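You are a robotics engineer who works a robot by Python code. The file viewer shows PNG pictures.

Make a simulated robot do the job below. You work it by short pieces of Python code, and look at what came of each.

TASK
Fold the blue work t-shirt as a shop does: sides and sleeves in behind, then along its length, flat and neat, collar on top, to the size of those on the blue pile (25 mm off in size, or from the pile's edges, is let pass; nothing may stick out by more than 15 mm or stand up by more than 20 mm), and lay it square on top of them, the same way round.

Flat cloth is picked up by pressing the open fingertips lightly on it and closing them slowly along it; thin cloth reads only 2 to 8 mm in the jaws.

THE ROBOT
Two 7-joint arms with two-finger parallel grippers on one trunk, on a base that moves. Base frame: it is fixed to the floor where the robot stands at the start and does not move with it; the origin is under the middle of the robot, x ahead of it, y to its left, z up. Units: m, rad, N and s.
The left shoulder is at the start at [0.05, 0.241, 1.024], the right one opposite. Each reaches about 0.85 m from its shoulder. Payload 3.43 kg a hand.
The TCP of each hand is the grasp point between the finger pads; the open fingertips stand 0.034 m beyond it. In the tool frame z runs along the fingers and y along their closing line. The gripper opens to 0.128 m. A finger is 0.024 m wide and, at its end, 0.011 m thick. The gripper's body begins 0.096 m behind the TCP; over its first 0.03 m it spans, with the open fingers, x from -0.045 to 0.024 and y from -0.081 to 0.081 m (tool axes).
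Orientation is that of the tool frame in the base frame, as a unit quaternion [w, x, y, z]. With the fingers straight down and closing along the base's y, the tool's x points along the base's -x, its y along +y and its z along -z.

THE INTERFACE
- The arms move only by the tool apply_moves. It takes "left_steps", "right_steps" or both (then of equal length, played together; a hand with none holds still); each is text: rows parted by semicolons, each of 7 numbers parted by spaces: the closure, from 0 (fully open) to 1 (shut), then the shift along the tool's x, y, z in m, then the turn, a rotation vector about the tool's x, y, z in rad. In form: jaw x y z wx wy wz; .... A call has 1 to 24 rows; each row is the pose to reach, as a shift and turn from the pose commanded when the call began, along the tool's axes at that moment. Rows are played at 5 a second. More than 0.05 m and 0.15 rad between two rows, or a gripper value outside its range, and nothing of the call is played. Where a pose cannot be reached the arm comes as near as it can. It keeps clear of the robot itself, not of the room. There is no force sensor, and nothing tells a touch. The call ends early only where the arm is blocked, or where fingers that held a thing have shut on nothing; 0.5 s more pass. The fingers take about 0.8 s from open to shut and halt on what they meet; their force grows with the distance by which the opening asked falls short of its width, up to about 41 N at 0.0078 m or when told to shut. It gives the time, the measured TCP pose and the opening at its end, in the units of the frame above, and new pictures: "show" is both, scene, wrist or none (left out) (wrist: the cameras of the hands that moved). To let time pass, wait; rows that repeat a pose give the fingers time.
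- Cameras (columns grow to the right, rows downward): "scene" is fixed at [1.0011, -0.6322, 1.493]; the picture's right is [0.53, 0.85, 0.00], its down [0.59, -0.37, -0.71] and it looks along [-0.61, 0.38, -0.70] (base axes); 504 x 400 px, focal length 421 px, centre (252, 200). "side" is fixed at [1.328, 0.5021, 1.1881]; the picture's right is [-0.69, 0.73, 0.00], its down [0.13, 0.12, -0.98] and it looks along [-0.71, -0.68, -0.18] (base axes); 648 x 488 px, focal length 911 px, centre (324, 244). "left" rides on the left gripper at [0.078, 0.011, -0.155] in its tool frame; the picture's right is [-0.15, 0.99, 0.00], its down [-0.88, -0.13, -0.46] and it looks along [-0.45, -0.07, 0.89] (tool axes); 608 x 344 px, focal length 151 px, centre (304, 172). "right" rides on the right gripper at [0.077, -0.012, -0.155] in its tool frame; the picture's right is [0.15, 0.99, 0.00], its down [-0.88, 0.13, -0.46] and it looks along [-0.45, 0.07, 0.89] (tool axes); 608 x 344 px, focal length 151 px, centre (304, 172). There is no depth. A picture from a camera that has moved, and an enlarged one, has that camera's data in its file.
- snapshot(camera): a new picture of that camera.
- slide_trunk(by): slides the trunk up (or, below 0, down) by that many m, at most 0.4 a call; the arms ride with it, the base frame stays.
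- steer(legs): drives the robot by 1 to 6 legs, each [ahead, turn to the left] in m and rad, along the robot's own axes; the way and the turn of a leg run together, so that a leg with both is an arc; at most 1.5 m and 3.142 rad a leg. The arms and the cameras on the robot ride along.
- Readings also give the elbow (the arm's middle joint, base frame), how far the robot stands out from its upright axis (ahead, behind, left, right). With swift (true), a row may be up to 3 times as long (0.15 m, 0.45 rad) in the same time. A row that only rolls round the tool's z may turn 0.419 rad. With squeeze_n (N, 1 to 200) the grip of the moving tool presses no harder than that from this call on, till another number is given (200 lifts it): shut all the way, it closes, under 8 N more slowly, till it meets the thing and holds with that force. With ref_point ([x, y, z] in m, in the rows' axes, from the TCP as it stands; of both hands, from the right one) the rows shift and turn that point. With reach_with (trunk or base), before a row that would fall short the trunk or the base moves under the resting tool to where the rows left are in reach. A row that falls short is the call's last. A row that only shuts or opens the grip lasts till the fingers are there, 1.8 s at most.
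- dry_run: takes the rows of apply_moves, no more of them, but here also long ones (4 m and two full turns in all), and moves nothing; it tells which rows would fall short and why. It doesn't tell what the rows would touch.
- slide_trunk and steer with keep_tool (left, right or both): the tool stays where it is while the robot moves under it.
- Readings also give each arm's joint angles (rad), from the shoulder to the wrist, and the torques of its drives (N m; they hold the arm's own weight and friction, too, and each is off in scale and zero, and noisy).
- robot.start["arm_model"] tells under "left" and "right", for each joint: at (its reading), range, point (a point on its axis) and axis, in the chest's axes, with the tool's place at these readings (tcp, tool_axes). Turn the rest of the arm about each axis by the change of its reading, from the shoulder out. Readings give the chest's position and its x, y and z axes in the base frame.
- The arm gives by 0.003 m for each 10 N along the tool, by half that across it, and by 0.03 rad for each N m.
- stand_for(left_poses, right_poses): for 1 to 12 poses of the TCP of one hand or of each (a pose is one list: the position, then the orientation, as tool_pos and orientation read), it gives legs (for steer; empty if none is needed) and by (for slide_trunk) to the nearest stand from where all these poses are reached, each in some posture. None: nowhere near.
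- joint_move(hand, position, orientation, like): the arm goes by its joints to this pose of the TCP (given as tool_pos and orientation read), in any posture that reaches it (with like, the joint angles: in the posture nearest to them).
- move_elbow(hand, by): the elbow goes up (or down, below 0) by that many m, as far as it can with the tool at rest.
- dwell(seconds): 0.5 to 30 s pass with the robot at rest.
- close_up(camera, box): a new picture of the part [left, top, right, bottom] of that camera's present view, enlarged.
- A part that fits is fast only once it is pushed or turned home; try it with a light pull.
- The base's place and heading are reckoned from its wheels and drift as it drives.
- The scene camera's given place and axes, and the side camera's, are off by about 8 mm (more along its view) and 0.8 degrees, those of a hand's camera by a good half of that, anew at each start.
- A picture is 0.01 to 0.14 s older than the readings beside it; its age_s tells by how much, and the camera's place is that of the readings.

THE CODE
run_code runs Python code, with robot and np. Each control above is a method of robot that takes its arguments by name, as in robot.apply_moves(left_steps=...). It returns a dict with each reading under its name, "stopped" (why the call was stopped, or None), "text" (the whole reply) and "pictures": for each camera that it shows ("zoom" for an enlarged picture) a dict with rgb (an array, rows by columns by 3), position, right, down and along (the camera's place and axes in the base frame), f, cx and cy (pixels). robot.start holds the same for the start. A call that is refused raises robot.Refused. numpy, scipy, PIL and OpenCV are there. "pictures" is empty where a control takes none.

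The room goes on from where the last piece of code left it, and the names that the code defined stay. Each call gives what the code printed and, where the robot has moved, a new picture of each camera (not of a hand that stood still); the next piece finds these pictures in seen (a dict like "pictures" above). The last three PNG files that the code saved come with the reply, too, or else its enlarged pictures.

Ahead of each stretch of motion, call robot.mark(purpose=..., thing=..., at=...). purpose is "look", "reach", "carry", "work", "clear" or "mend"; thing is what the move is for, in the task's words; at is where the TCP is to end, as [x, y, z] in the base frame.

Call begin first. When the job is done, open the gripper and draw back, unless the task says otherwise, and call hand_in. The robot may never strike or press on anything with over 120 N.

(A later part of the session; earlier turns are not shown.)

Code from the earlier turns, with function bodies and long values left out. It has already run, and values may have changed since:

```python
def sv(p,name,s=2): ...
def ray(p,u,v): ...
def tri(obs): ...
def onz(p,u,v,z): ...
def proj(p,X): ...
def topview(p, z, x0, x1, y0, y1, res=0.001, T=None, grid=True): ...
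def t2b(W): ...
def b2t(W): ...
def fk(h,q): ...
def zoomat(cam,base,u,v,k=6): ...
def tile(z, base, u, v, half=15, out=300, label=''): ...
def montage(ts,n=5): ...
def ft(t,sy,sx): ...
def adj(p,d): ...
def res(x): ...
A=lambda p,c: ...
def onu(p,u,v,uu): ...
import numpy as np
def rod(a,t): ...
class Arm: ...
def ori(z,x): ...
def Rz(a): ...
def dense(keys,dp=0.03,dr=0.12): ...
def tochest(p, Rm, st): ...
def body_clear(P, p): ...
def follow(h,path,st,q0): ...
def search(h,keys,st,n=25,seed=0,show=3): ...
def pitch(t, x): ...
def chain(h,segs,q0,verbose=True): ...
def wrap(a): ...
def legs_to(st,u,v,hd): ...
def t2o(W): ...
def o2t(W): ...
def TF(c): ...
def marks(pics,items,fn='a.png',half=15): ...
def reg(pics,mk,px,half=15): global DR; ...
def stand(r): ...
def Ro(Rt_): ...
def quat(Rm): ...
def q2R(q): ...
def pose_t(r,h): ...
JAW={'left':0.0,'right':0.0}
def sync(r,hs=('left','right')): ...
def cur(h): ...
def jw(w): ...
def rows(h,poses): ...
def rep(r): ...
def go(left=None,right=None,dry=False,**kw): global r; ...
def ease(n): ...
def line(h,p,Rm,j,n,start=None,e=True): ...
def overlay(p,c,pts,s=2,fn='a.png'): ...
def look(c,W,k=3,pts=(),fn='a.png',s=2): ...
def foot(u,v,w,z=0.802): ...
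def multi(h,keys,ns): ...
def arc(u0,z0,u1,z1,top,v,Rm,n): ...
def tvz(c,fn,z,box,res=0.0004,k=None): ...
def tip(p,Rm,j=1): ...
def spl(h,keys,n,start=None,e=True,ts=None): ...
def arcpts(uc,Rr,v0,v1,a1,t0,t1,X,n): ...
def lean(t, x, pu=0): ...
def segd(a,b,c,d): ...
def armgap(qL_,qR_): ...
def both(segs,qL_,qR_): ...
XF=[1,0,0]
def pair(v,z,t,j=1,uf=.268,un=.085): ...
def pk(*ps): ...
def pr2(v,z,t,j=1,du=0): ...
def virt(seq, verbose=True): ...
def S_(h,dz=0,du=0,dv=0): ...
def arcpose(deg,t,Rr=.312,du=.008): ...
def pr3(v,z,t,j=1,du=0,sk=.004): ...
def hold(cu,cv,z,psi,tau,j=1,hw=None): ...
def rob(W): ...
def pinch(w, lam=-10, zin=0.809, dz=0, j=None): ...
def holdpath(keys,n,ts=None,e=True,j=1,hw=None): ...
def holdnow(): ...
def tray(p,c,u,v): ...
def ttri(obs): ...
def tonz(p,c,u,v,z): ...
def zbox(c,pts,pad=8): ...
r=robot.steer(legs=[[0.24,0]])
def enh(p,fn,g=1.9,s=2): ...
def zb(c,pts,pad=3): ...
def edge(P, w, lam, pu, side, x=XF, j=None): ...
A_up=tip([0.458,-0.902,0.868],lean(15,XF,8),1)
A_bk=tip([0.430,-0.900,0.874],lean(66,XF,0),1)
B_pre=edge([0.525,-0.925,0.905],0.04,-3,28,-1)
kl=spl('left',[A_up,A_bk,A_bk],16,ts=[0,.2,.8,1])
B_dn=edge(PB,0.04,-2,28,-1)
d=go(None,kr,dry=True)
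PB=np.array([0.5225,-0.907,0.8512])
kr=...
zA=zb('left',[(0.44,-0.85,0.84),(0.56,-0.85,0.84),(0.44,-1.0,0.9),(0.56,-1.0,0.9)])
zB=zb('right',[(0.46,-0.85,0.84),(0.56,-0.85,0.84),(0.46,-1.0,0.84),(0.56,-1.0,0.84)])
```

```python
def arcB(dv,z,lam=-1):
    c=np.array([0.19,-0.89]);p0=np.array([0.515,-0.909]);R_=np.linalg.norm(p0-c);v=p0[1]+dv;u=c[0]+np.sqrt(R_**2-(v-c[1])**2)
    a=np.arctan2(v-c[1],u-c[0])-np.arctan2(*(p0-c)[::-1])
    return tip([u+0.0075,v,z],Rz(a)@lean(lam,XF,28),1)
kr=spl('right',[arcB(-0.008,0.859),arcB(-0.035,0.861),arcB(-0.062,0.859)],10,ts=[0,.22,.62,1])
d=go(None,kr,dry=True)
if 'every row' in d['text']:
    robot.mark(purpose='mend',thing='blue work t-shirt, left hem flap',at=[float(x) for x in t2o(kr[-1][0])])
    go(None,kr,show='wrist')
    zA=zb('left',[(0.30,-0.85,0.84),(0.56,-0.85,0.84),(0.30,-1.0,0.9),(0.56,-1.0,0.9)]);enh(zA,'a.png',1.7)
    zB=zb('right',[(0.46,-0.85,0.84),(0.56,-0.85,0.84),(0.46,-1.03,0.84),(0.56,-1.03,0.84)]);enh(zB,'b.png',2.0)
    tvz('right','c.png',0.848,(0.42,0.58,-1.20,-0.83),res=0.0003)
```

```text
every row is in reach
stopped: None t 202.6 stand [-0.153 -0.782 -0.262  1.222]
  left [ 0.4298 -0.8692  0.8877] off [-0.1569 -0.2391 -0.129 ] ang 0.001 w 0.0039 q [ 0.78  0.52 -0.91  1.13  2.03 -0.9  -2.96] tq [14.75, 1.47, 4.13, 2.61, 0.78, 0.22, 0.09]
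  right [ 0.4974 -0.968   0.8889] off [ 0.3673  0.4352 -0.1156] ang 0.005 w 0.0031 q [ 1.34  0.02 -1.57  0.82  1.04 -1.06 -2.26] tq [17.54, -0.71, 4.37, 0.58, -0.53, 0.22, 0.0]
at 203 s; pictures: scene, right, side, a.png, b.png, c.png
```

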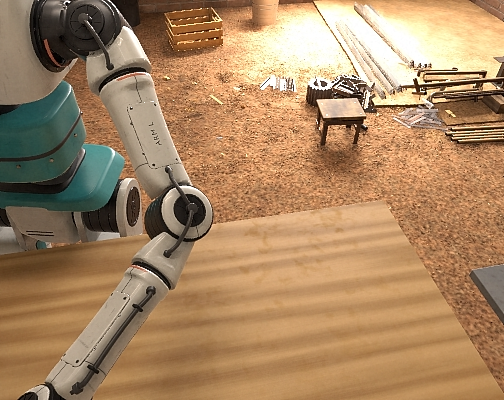

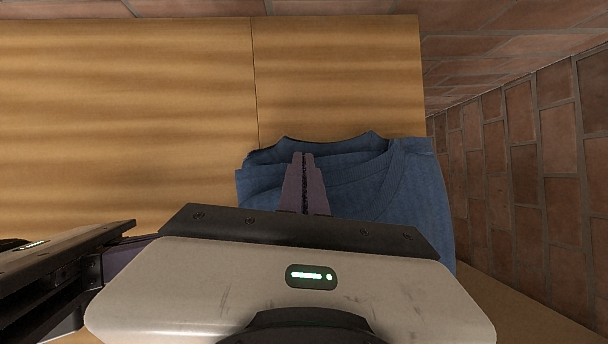

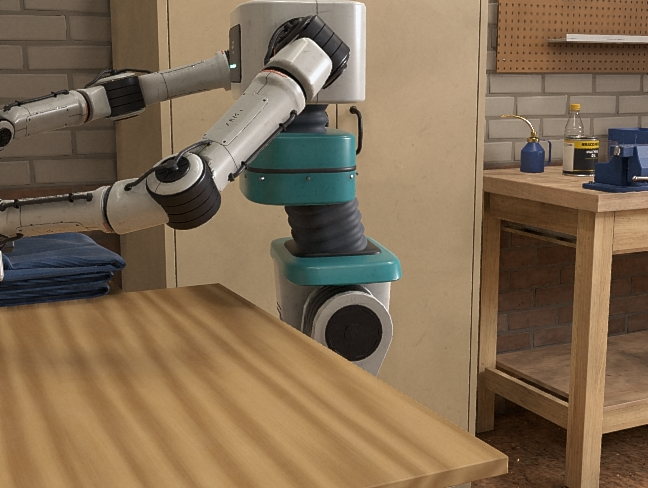

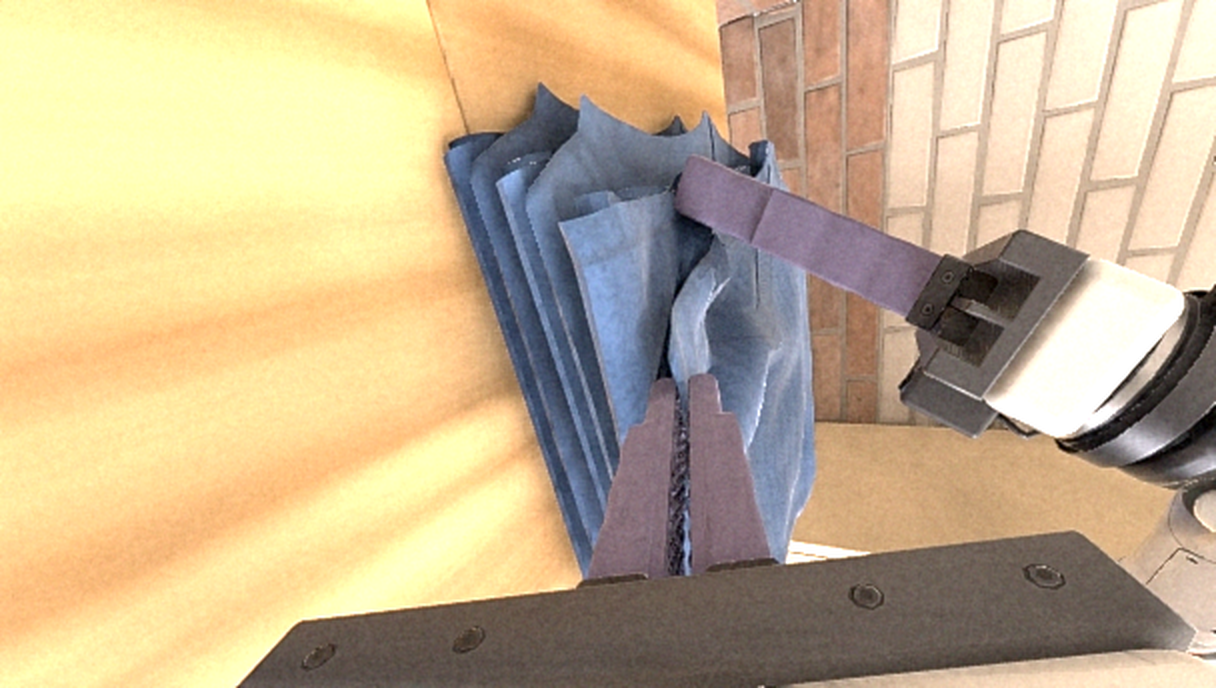

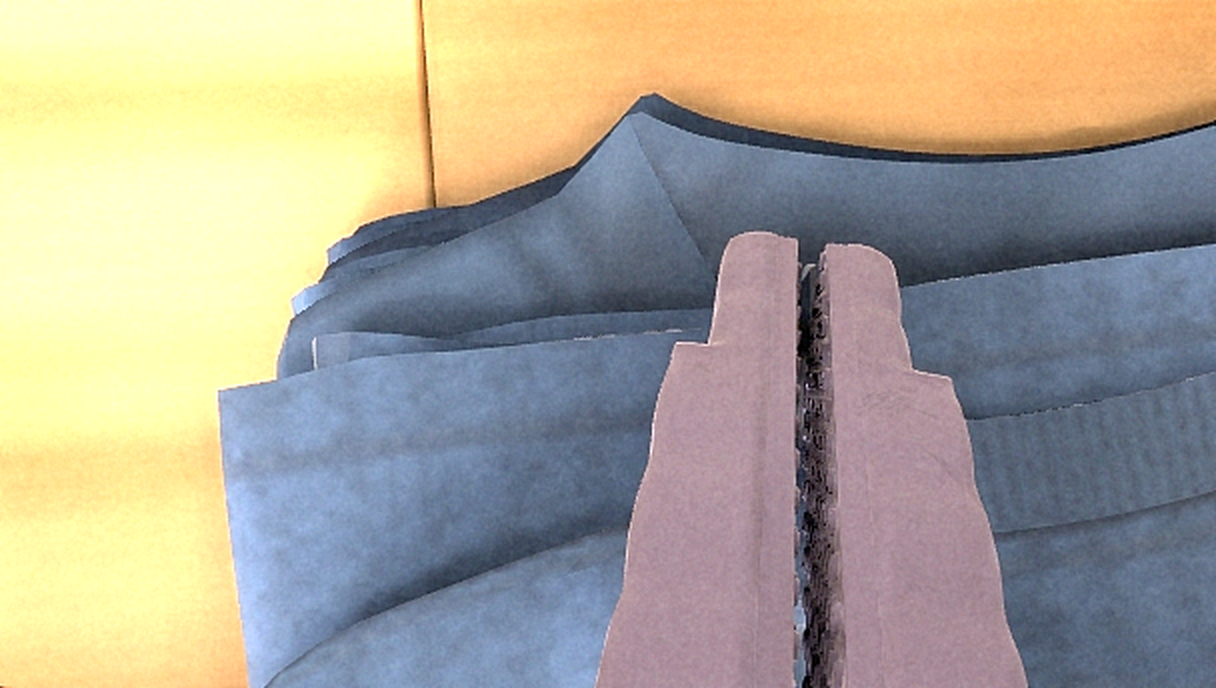

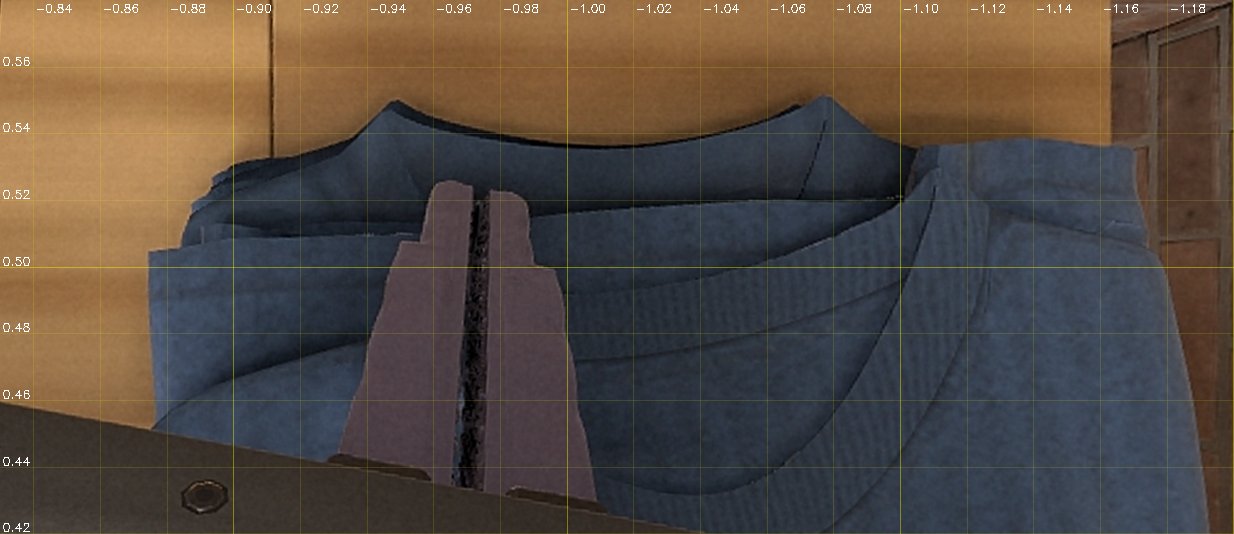

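```python
W,e=ttri([(zA,'left',559,222),(zB,'right',219,391)]);print('outer apex',W,e,'pile FL',ttri([(zA,'left',497,183),(zB,'right',292,300)]))
extra=float(np.clip(2*(W[1]+0.8835),0,0.03));print(extra)
if extra>0.004:
    kr=spl('right',[arcB(-0.062-extra,0.857)],4)
    go(None,kr,show='wrist')
    zA=zb('left',[(0.30,-0.85,0.84),(0.56,-0.85,0.84),(0.30,-1.0,0.9),(0.56,-1.0,0.9)]);enh(zA,'a.png',1.7)
    zB=zb('right',[(0.46,-0.85,0.84),(0.56,-0.85,0.84),(0.46,-1.03,0.84),(0.56,-1.03,0.84)]);enh(zB,'b.png',2.0)
    tvz('right','c.png',0.848,(0.42,0.58,-1.20,-0.83),res=0.0003)
```

```text
outer apex [ 0.5061 -0.8752  0.8494] [0.0017, 0.0017] pile FL (array([ 0.5225, -0.8792,  0.8238]), [0.0009, 0.0009])
0.016599999999999948
stopped: None t 203.8 stand [-0.153 -0.782 -0.262  1.222]
  left [ 0.4297 -0.8692  0.8877] off [-0.2501 -0.2753 -0.129 ] ang 0.001 w 0.0039 q [ 0.78  0.52 -0.91  1.13  2.03 -0.9  -2.96] tq [14.66, 1.05, 4.28, 2.73, 0.71, 0.15, -0.03]
  right [ 0.4924 -0.9841  0.8869] off [-0.0607  0.0968 -0.1156] ang 0.004 w 0.0031 q [ 1.33  0.05 -1.58  0.86  1.02 -1.08 -2.2 ] tq [17.56, -0.68, 4.55, 0.33, -0.53, 0.08, -0.02]
at 204 s; pictures: scene, right, side, a.png, b.png, c.png
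```

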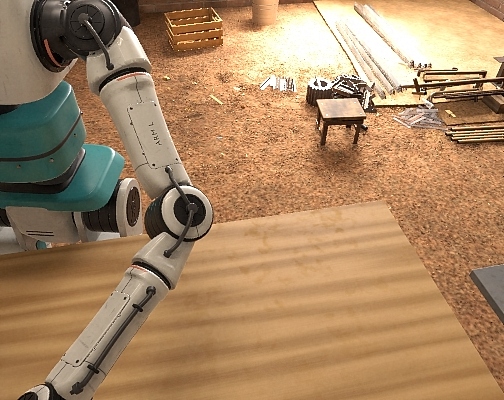

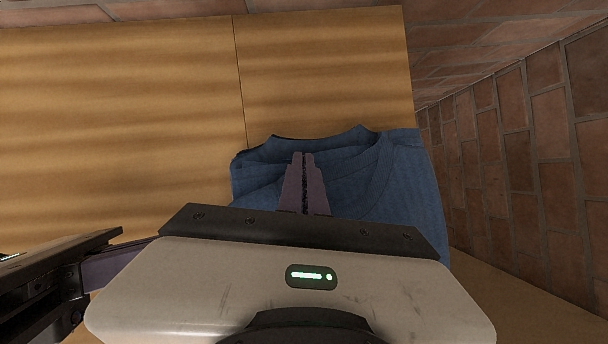

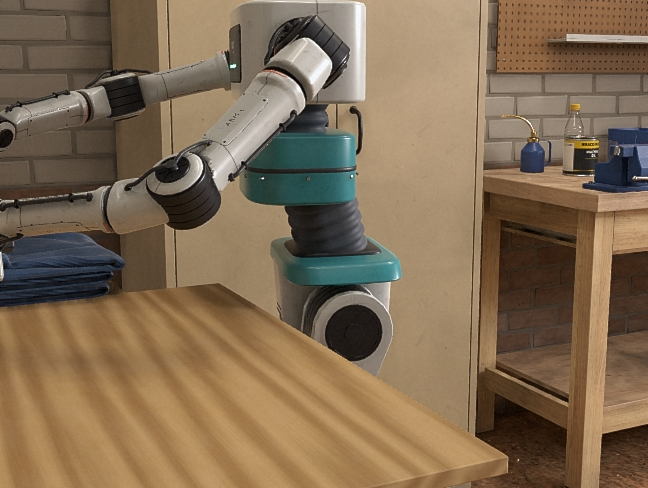

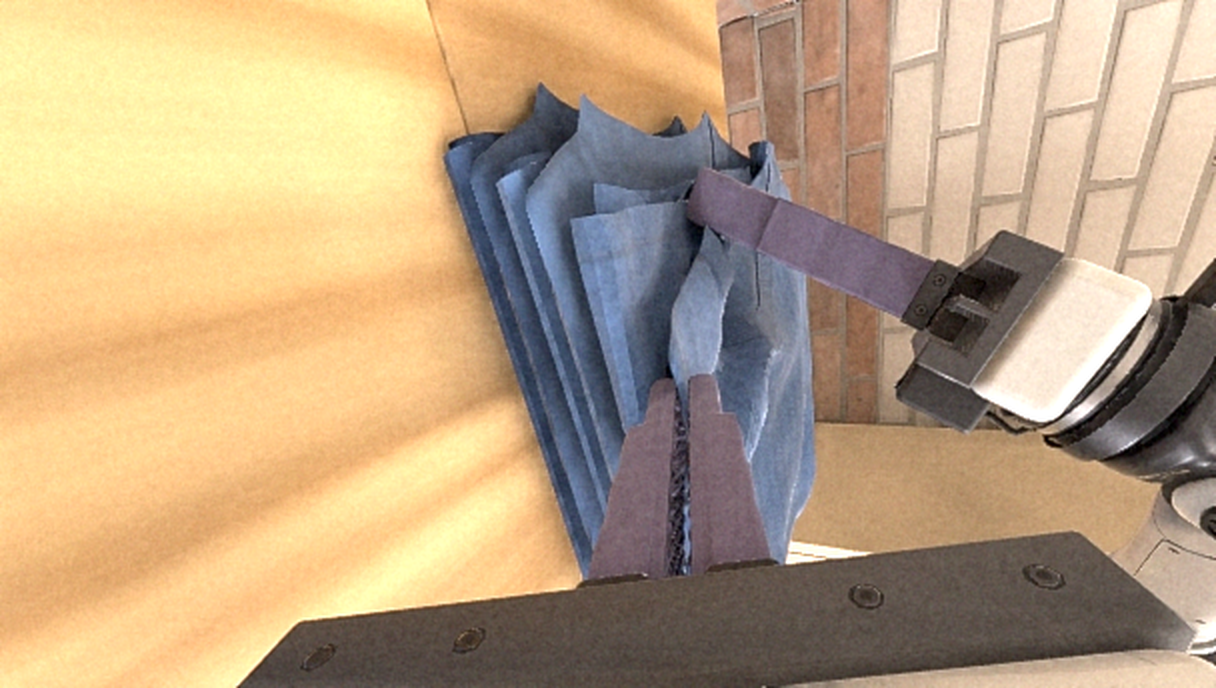

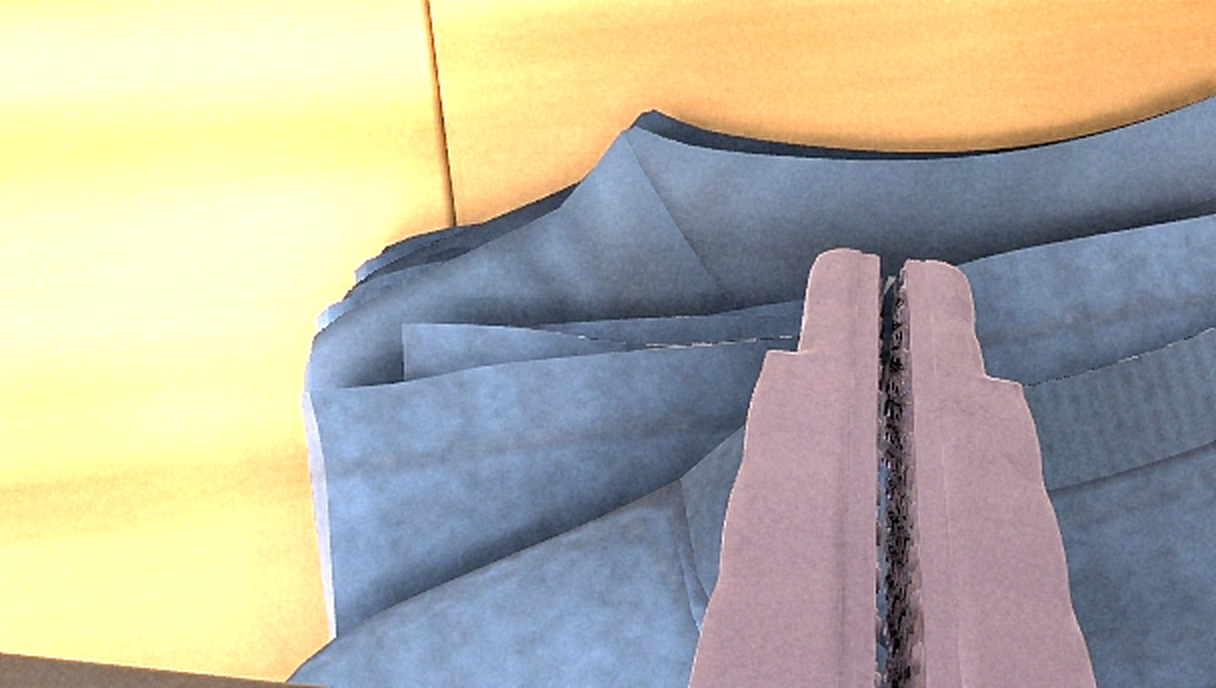

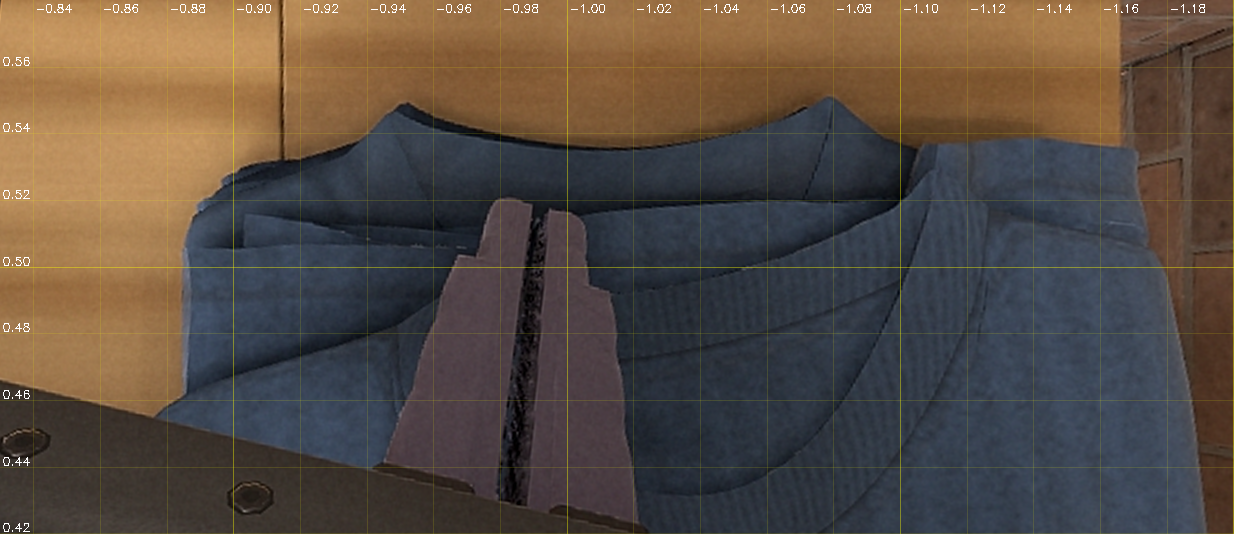

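```python
p0,R0b=cur('right');t0=p0+0.034*R0b[:,2]
o=[tip(t0+[0,-0.003,0],R0b,jw(0.024))]*2+[tip(t0+[0.002,-0.006,0.004],R0b,jw(0.024))]
kr=o+spl('right',[tip(t0+[0.008,-0.015,0.035],R0b,jw(0.024)),tip([0.53,-1.08,0.905],lean(0,XF,29),jw(0.016)),tip([0.538,-1.135,0.895],lean(0,XF,30),jw(0.016))],12,start=o[-1])
d=go(None,kr,dry=True)
if 'every row' in d['text']:
    robot.mark(purpose='mend',thing='blue work t-shirt, right hem flap',at=[float(x) for x in t2o(kr[-1][0])])
    go(None,kr,show='wrist')
    zA=zb('left',[(0.30,-0.85,0.84),(0.56,-0.85,0.84),(0.30,-1.0,0.9),(0.56,-1.0,0.9)]);enh(zA,'a.png',1.7)
    zB=zb('right',[(0.46,-1.2,0.84),(0.56,-1.2,0.84),(0.46,-1.05,0.84),(0.56,-1.05,0.84)]);enh(zB,'b.png',2.0)
    tvz('right','c.png',0.85,(0.42,0.58,-1.21,-0.84),res=0.0003)
```

```text
every row is in reach
stopped: None t 207.2 stand [-0.153 -0.782 -0.262  1.221]
  left [ 0.4299 -0.869   0.8877] off [-0.0999 -0.1097 -0.129 ] ang 0.001 w 0.0039 q [ 0.78  0.52 -0.91  1.13  2.03 -0.9  -2.96] tq [14.51, 1.13, 3.92, 2.71, 0.78, 0.13, -0.02]
  right [ 0.5212 -1.1351  0.9243] off [ 0.2477 -0.1286 -0.1449] ang 0.007 w 0.0151 q [ 1.37  0.25 -1.45  0.67  1.31 -0.96 -2.96] tq [18.2, 0.29, 3.86, 1.38, -0.18, 0.62, -0.02]
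at 207 s; pictures: scene, right, side, a.png, b.png, c.png
```

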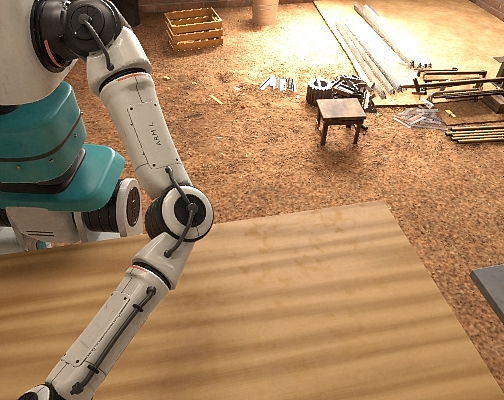

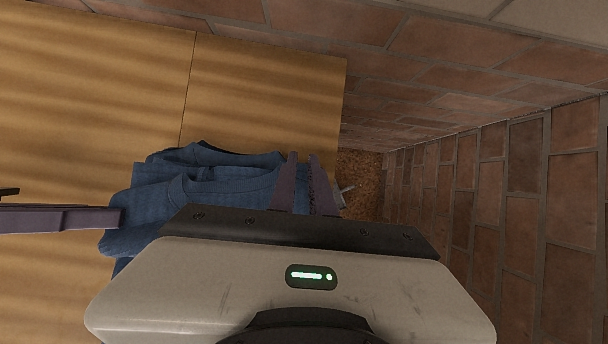

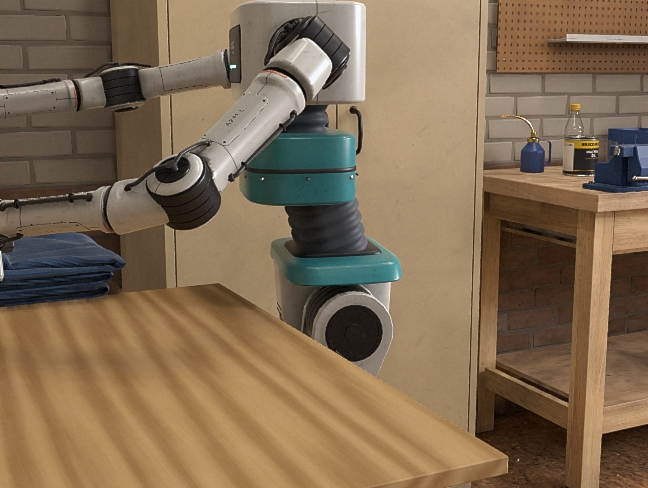

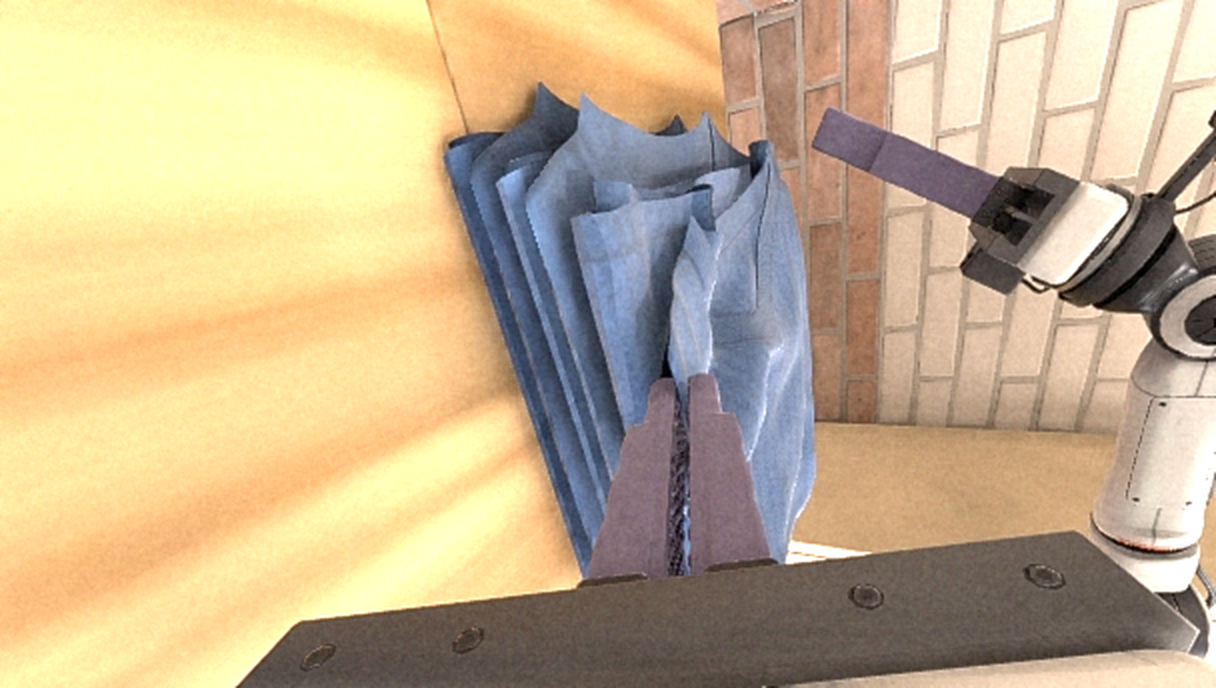

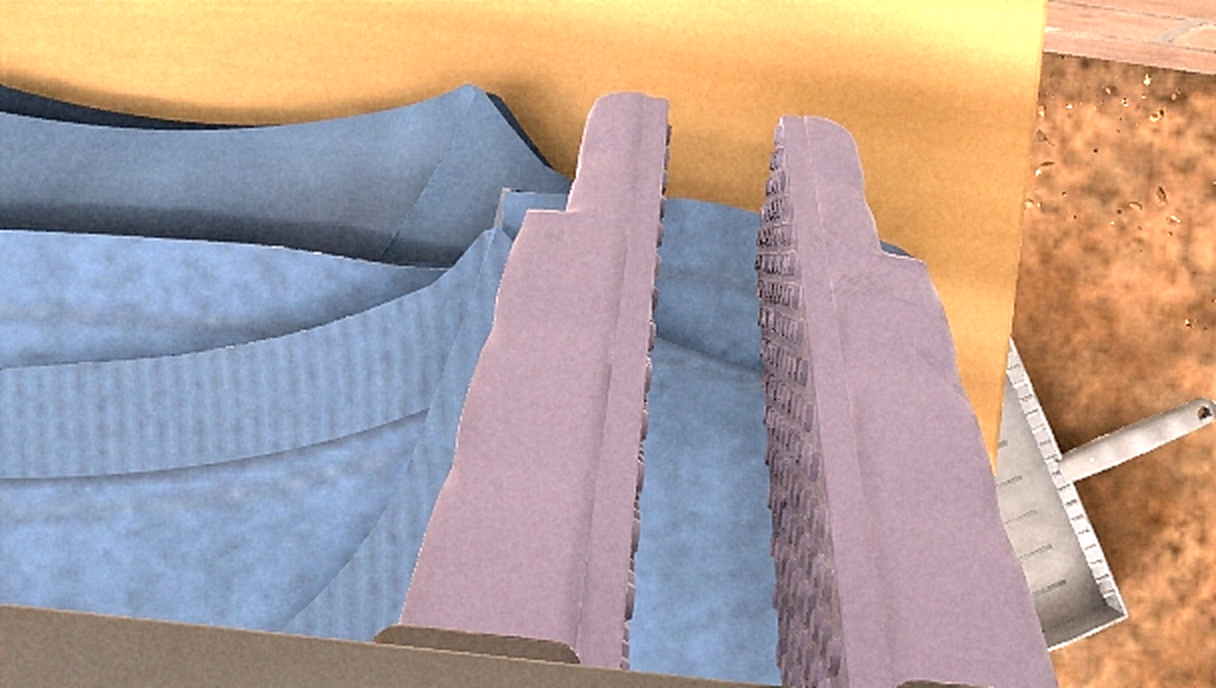

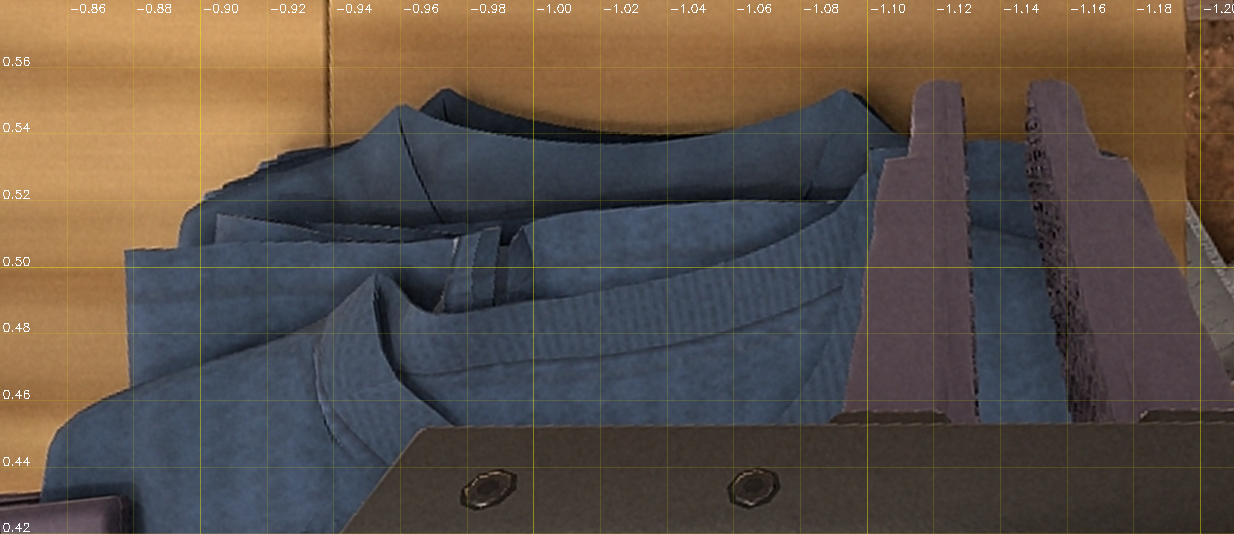

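```python
jd=jw(0.016);Rd=lean(0,XF,30)
D0=tip([0.5365,-1.133,0.8482],Rd,jd)
robot.mark(purpose='mend',thing='blue work t-shirt, right hem flap',at=[float(x) for x in t2o(D0[0]+[0,0.036,0])])
go(None,spl('right',[D0],5))
dz=pose_t(r,'right')[0][2]-D0[0][2];print('deflection',dz)
if 0.0008<dz<0.007:
    z=0.8482+dz-0.0018
    kr=spl('right',[tip([0.5345,-1.115,z],Rd,jd),tip([0.532,-1.097,z],Rd,jd)],7)
    go(None,kr,show='wrist')
zA=zb('left',[(0.45,-1.19,0.84),(0.56,-1.19,0.84),(0.45,-1.05,0.9),(0.56,-1.05,0.9)]);enh(zA,'a.png',1.7)
zB=zb('right',[(0.46,-1.2,0.84),(0.56,-1.2,0.84),(0.46,-1.03,0.84),(0.56,-1.03,0.84)]);enh(zB,'b.png',2.0)
tvz('right','c.png',0.85,(0.42,0.58,-1.21,-0.84),res=0.0003)
```

```text
stopped: None t 208.5 stand [-0.154 -0.782 -0.262  1.221]
  left [ 0.4292 -0.8689  0.8885] off [-0.804   0.0459  0.671 ] ang 0.003 w 0.0039 q [ 0.78  0.52 -0.91  1.13  2.03 -0.9  -2.96] tq [14.32, 1.15, 3.97, 2.6, 0.74, 0.24, -0.05]
  right [ 0.5201 -1.1336  0.8825] off [ 0.6298 -0.6318  4.8551] ang 0.003 w 0.0151 q [ 1.3   0.21 -1.44  0.59  1.29 -0.87 -2.99] tq [12.21, -0.76, 2.45, 0.9, 0.18, -0.17, -0.03]
deflection 0.0048551362713290525
stopped: None t 210.2 stand [-0.154 -0.782 -0.262  1.221]
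  left [ 0.4296 -0.8689  0.8879] off [-0.3587  0.0043  0.071 ] ang 0.003 w 0.0039 q [ 0.78  0.52 -0.91  1.13  2.03 -0.9  -2.96] tq [14.9, 1.57, 4.16, 2.31, 0.8, 0.18, 0.04]
  right [ 0.5159 -1.0977  0.8826] off [ 0.9386 -0.7118  1.9   ] ang 0.001 w 0.0151 q [ 1.3   0.22 -1.47  0.72  1.21 -0.9  -2.83] tq [15.9, -1.27, 3.38, 1.8, 0.32, 0.14, 0.06]
at 210 s; pictures: scene, right, side, a.png, b.png, c.png
```

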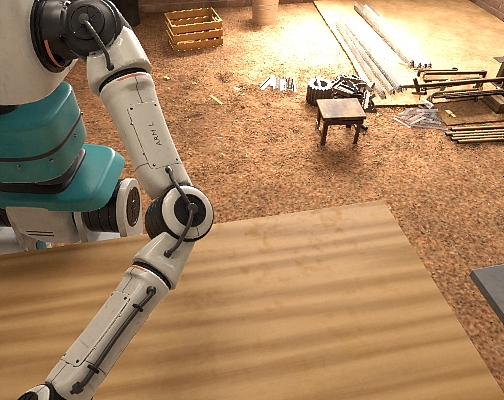

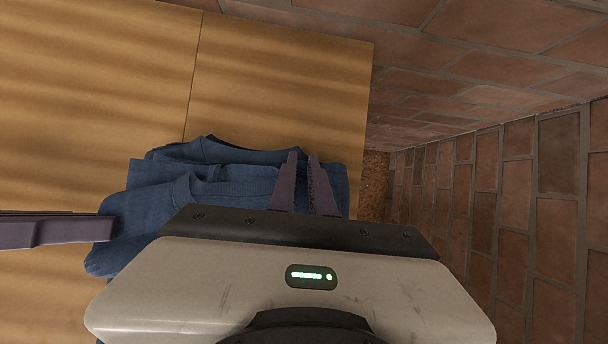

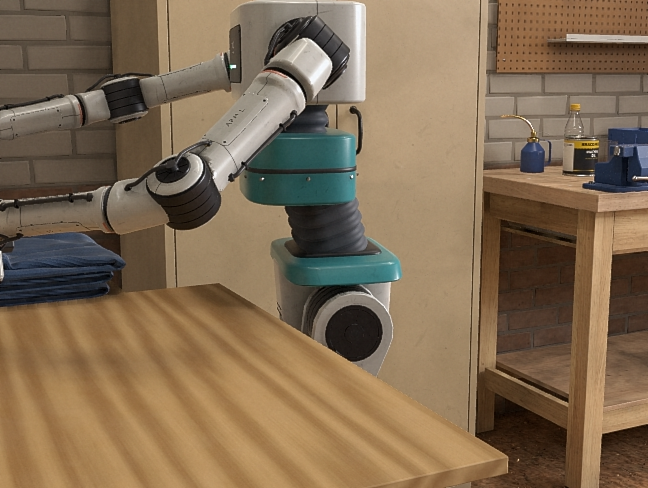

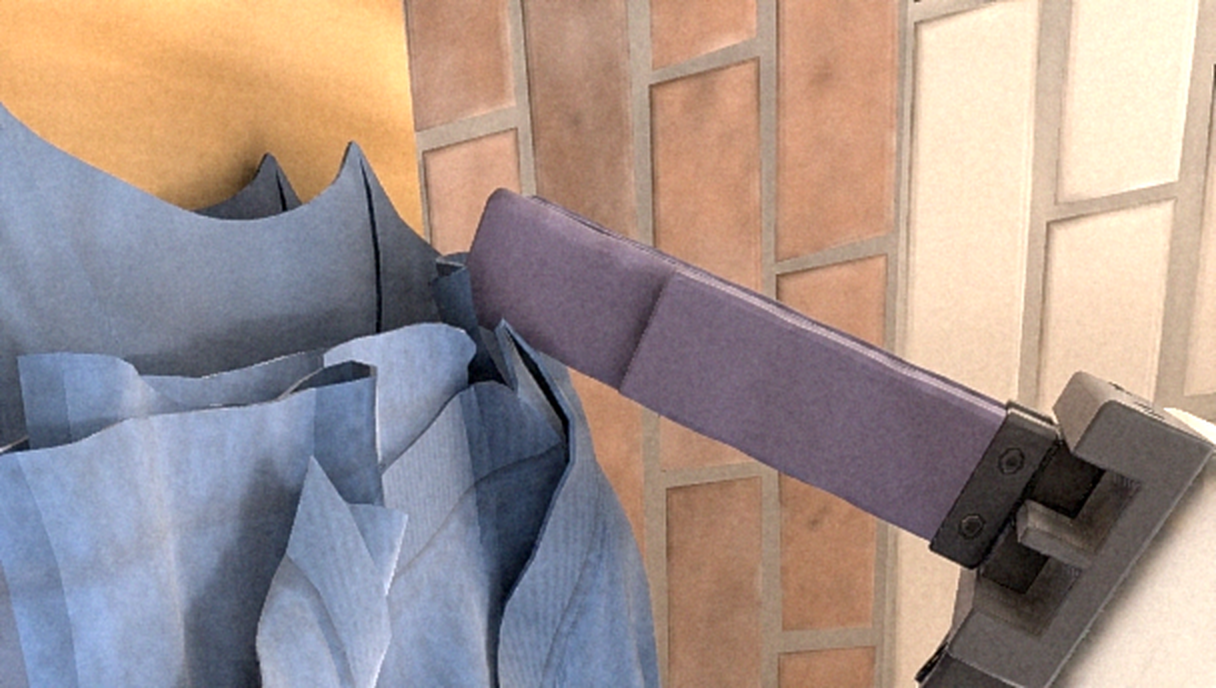

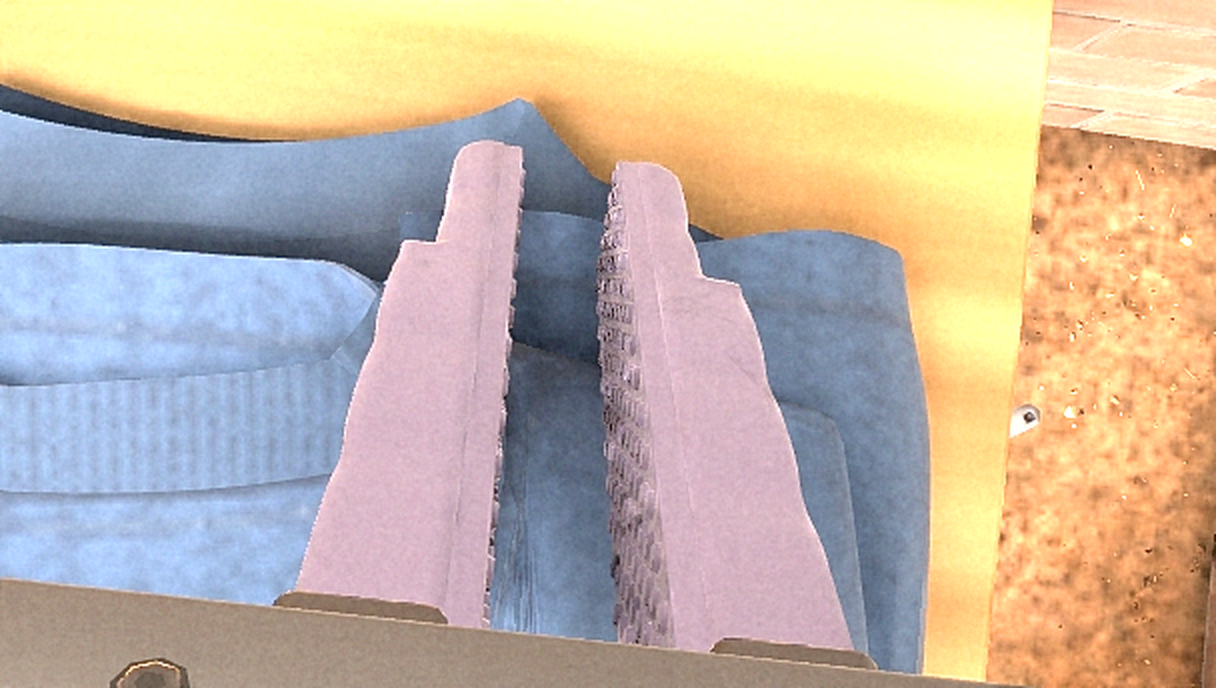

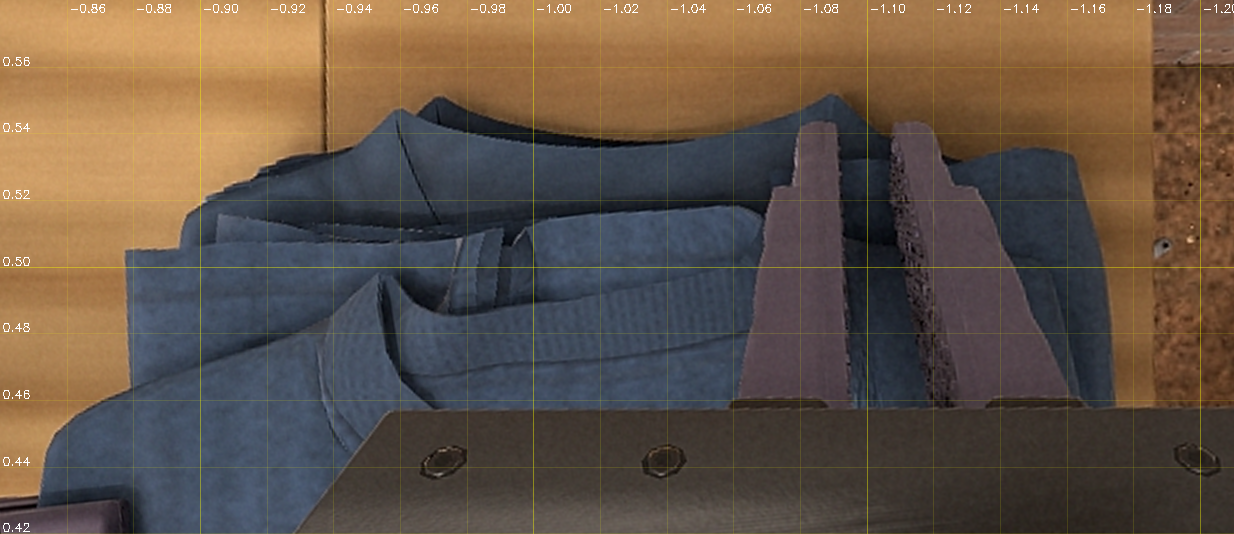

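```python
kr=spl('right',[tip([0.536,-1.099,0.875],Rd,jd),tip([0.515,-1.125,0.915],lean(-2,XF,24),jw(0.035)),tip([0.48,-1.14,0.925],lean(-4,XF,18),jw(0.035))],9)
d=go(None,kr,dry=True)
if 'every row' in d['text']:
    robot.mark(purpose='mend',thing='blue work t-shirt, right edge of the top half',at=[float(x) for x in t2o(kr[-1][0])])
    go(None,kr,show='wrist')
zA=zb('left',[(0.40,-1.19,0.84),(0.56,-1.19,0.84),(0.40,-0.9,0.84),(0.56,-0.9,0.84)]);enh(zA,'a.png',1.7)
zB=zb('right',[(0.40,-1.2,0.84),(0.56,-1.2,0.84),(0.40,-1.0,0.84),(0.56,-1.0,0.84)]);enh(zB,'b.png',2.0)
tvz('right','c.png',0.85,(0.36,0.58,-1.21,-0.84),res=0.0003)
```

```text
every row is in reach
stopped: None t 212.6 stand [-0.153 -0.782 -0.262  1.222]
  left [ 0.4297 -0.8691  0.8877] off [-0.2863 -0.1821 -0.129 ] ang 0.001 w 0.0039 q [ 0.78  0.52 -0.91  1.13  2.03 -0.9  -2.96] tq [14.95, 1.32, 4.25, 2.85, 0.75, 0.19, 0.01]
  right [ 0.4701 -1.1426  0.957 ] off [ 0.5741 -0.3102 -0.2572] ang 0.002 w 0.0332 q [ 1.44  0.34 -1.41  0.77  1.42 -1.24 -2.97] tq [18.7, 0.01, 4.68, 1.13, 0.0, 0.26, -0.04]
at 213 s; pictures: scene, right, side, a.png, b.png, c.png
```

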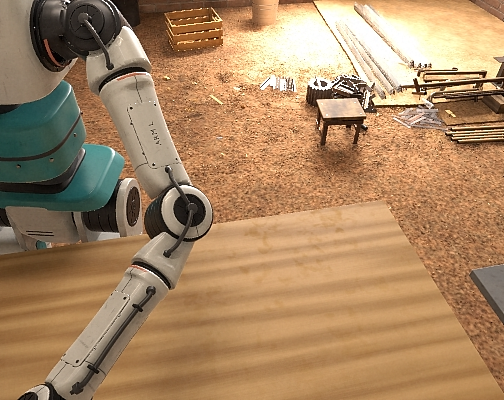

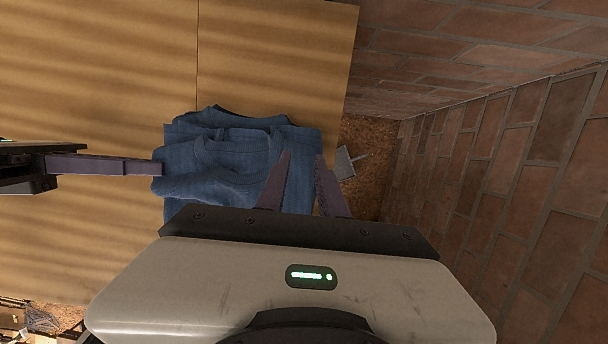

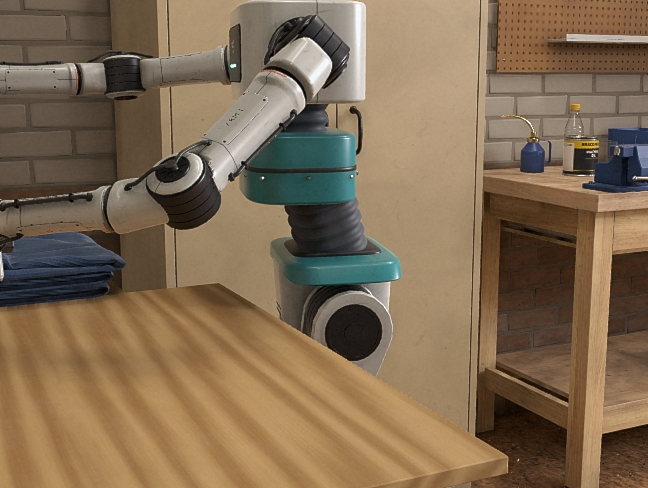

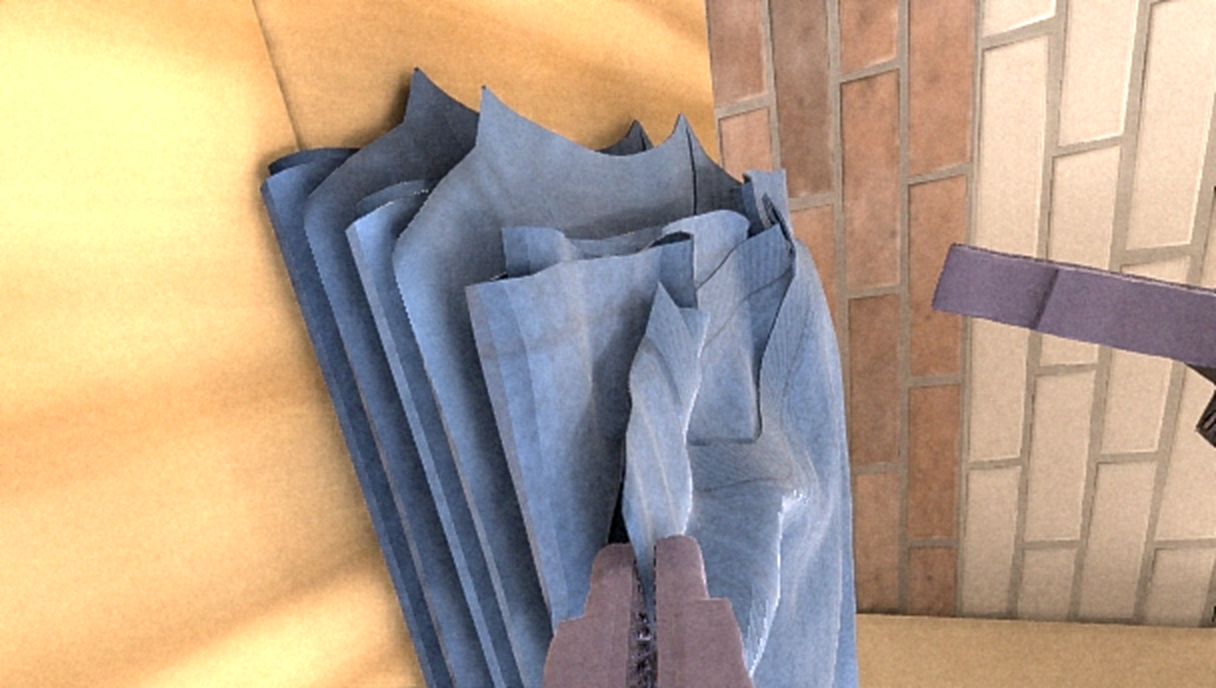

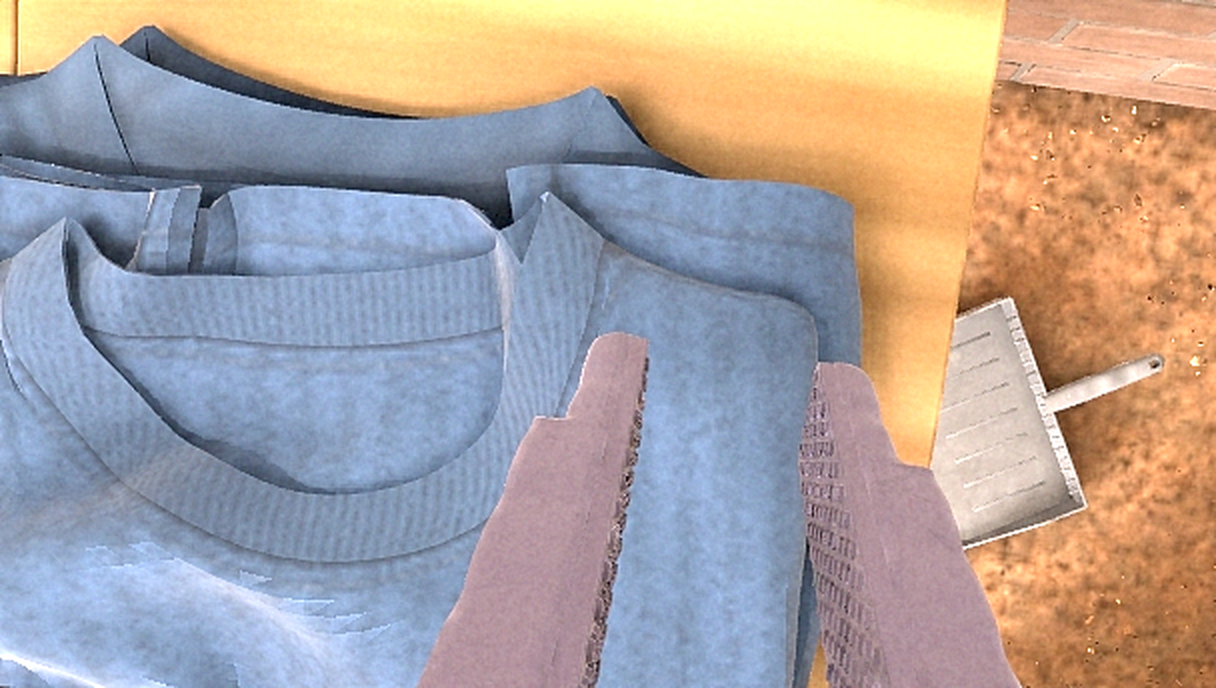

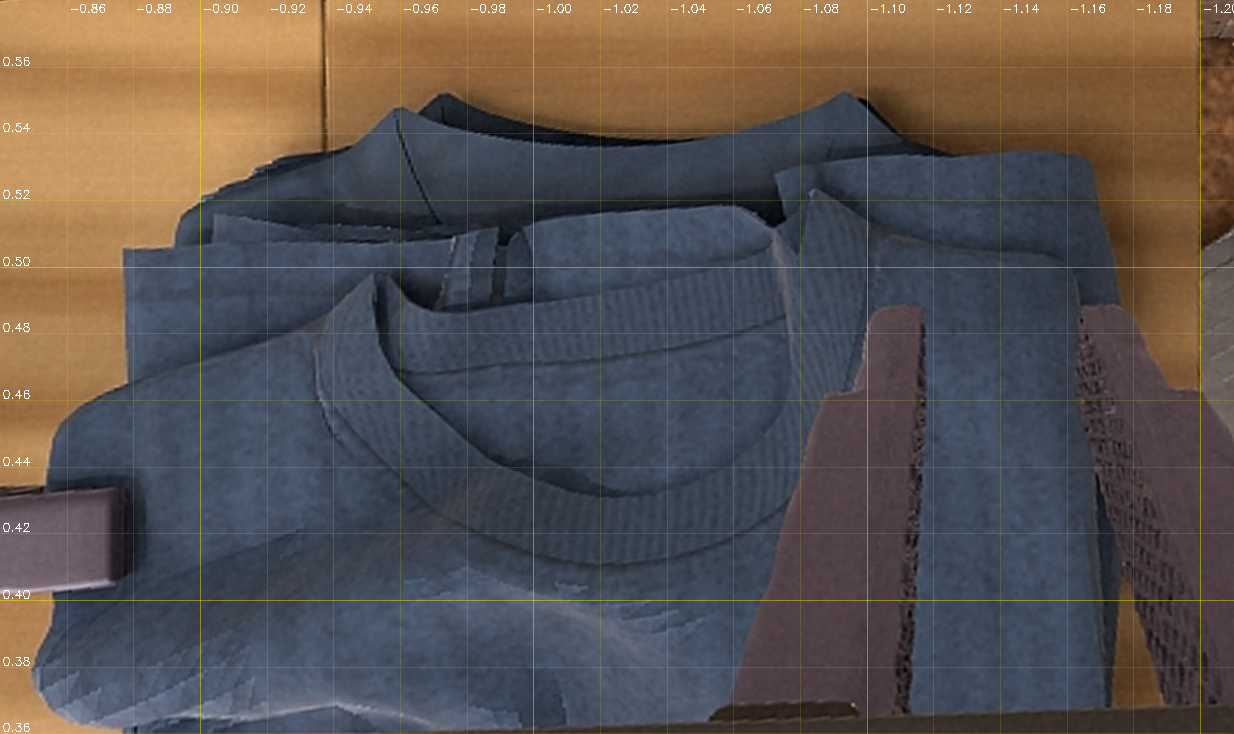

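```python
print('hump',ttri([(zA,'left',742,214),(zB,'right',466,201)]),'flapR corner',ttri([(zA,'left',745,175),(zB,'right',507,170)]),'neckR',ttri([(zA,'left',768,195),(zB,'right',547,192)]),'neckL',ttri([(zA,'left',660,282),(zB,'right',66,217)]))
print('flapL edge',ttri([(zA,'left',691,238),(zB,'right',200,186)]))
for z in (0.855,0.865): print(z,[tonz(zB,'right',*p,z)[:2].round(3).tolist() for p in [(790,298),(815,330),(815,360),(808,545),(797,680)]])
PC=np.array([0.468,-1.137,0.852])
C_dn=edge(PC,0.033,-4,18,-1);C_cl=edge(PC,0.005,-3,18,-1,j=1)
s=stand(r);A_now=(*cur('left'),1)
A_f=tip([0.492,-0.904,0.872],lean(35,XF,12),1);C_f=tip([0.498,-1.138,0.87],lean(-10,XF,24),1)
virt([(s,A_now,C_dn),(s,A_now,C_cl),(s,A_f,C_f),(s,tip([0.492,-0.904,0.858],lean(20,XF,14),1),tip([0.498,-1.138,0.858],lean(-6,XF,22),1))])
```

```text
hump (array([ 0.5188, -1.0635,  0.8551]), [0.0011, 0.0011]) flapR corner (array([ 0.5305, -1.0733,  0.8544]), [0.0031, 0.0031]) neckR (array([ 0.5243, -1.0859,  0.8599]), [0.0016, 0.0016]) neckL (array([ 0.5003, -0.9599,  0.8611]), [0.0016, 0.0016])
flapL edge (array([ 0.5122, -0.994 ,  0.8593]), [0.0006, 0.0006])
0.855 [[0.504, -1.154], [0.497, -1.162], [0.489, -1.163], [0.437, -1.169], [0.398, -1.172]]
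0.865 [[0.504, -1.153], [0.497, -1.161], [0.489, -1.162], [0.439, -1.168], [0.401, -1.17]]
right hand would fall short: row 3, 4 (row 3: joint 7 at its end (1 is at the shoulder); short by 0.011 m and 0.052 rad; another posture of the arm reaches the last pose; with reach_with the robot looks for a place from which the rows are in reach)
at 213 s; pictures: scene, side
```

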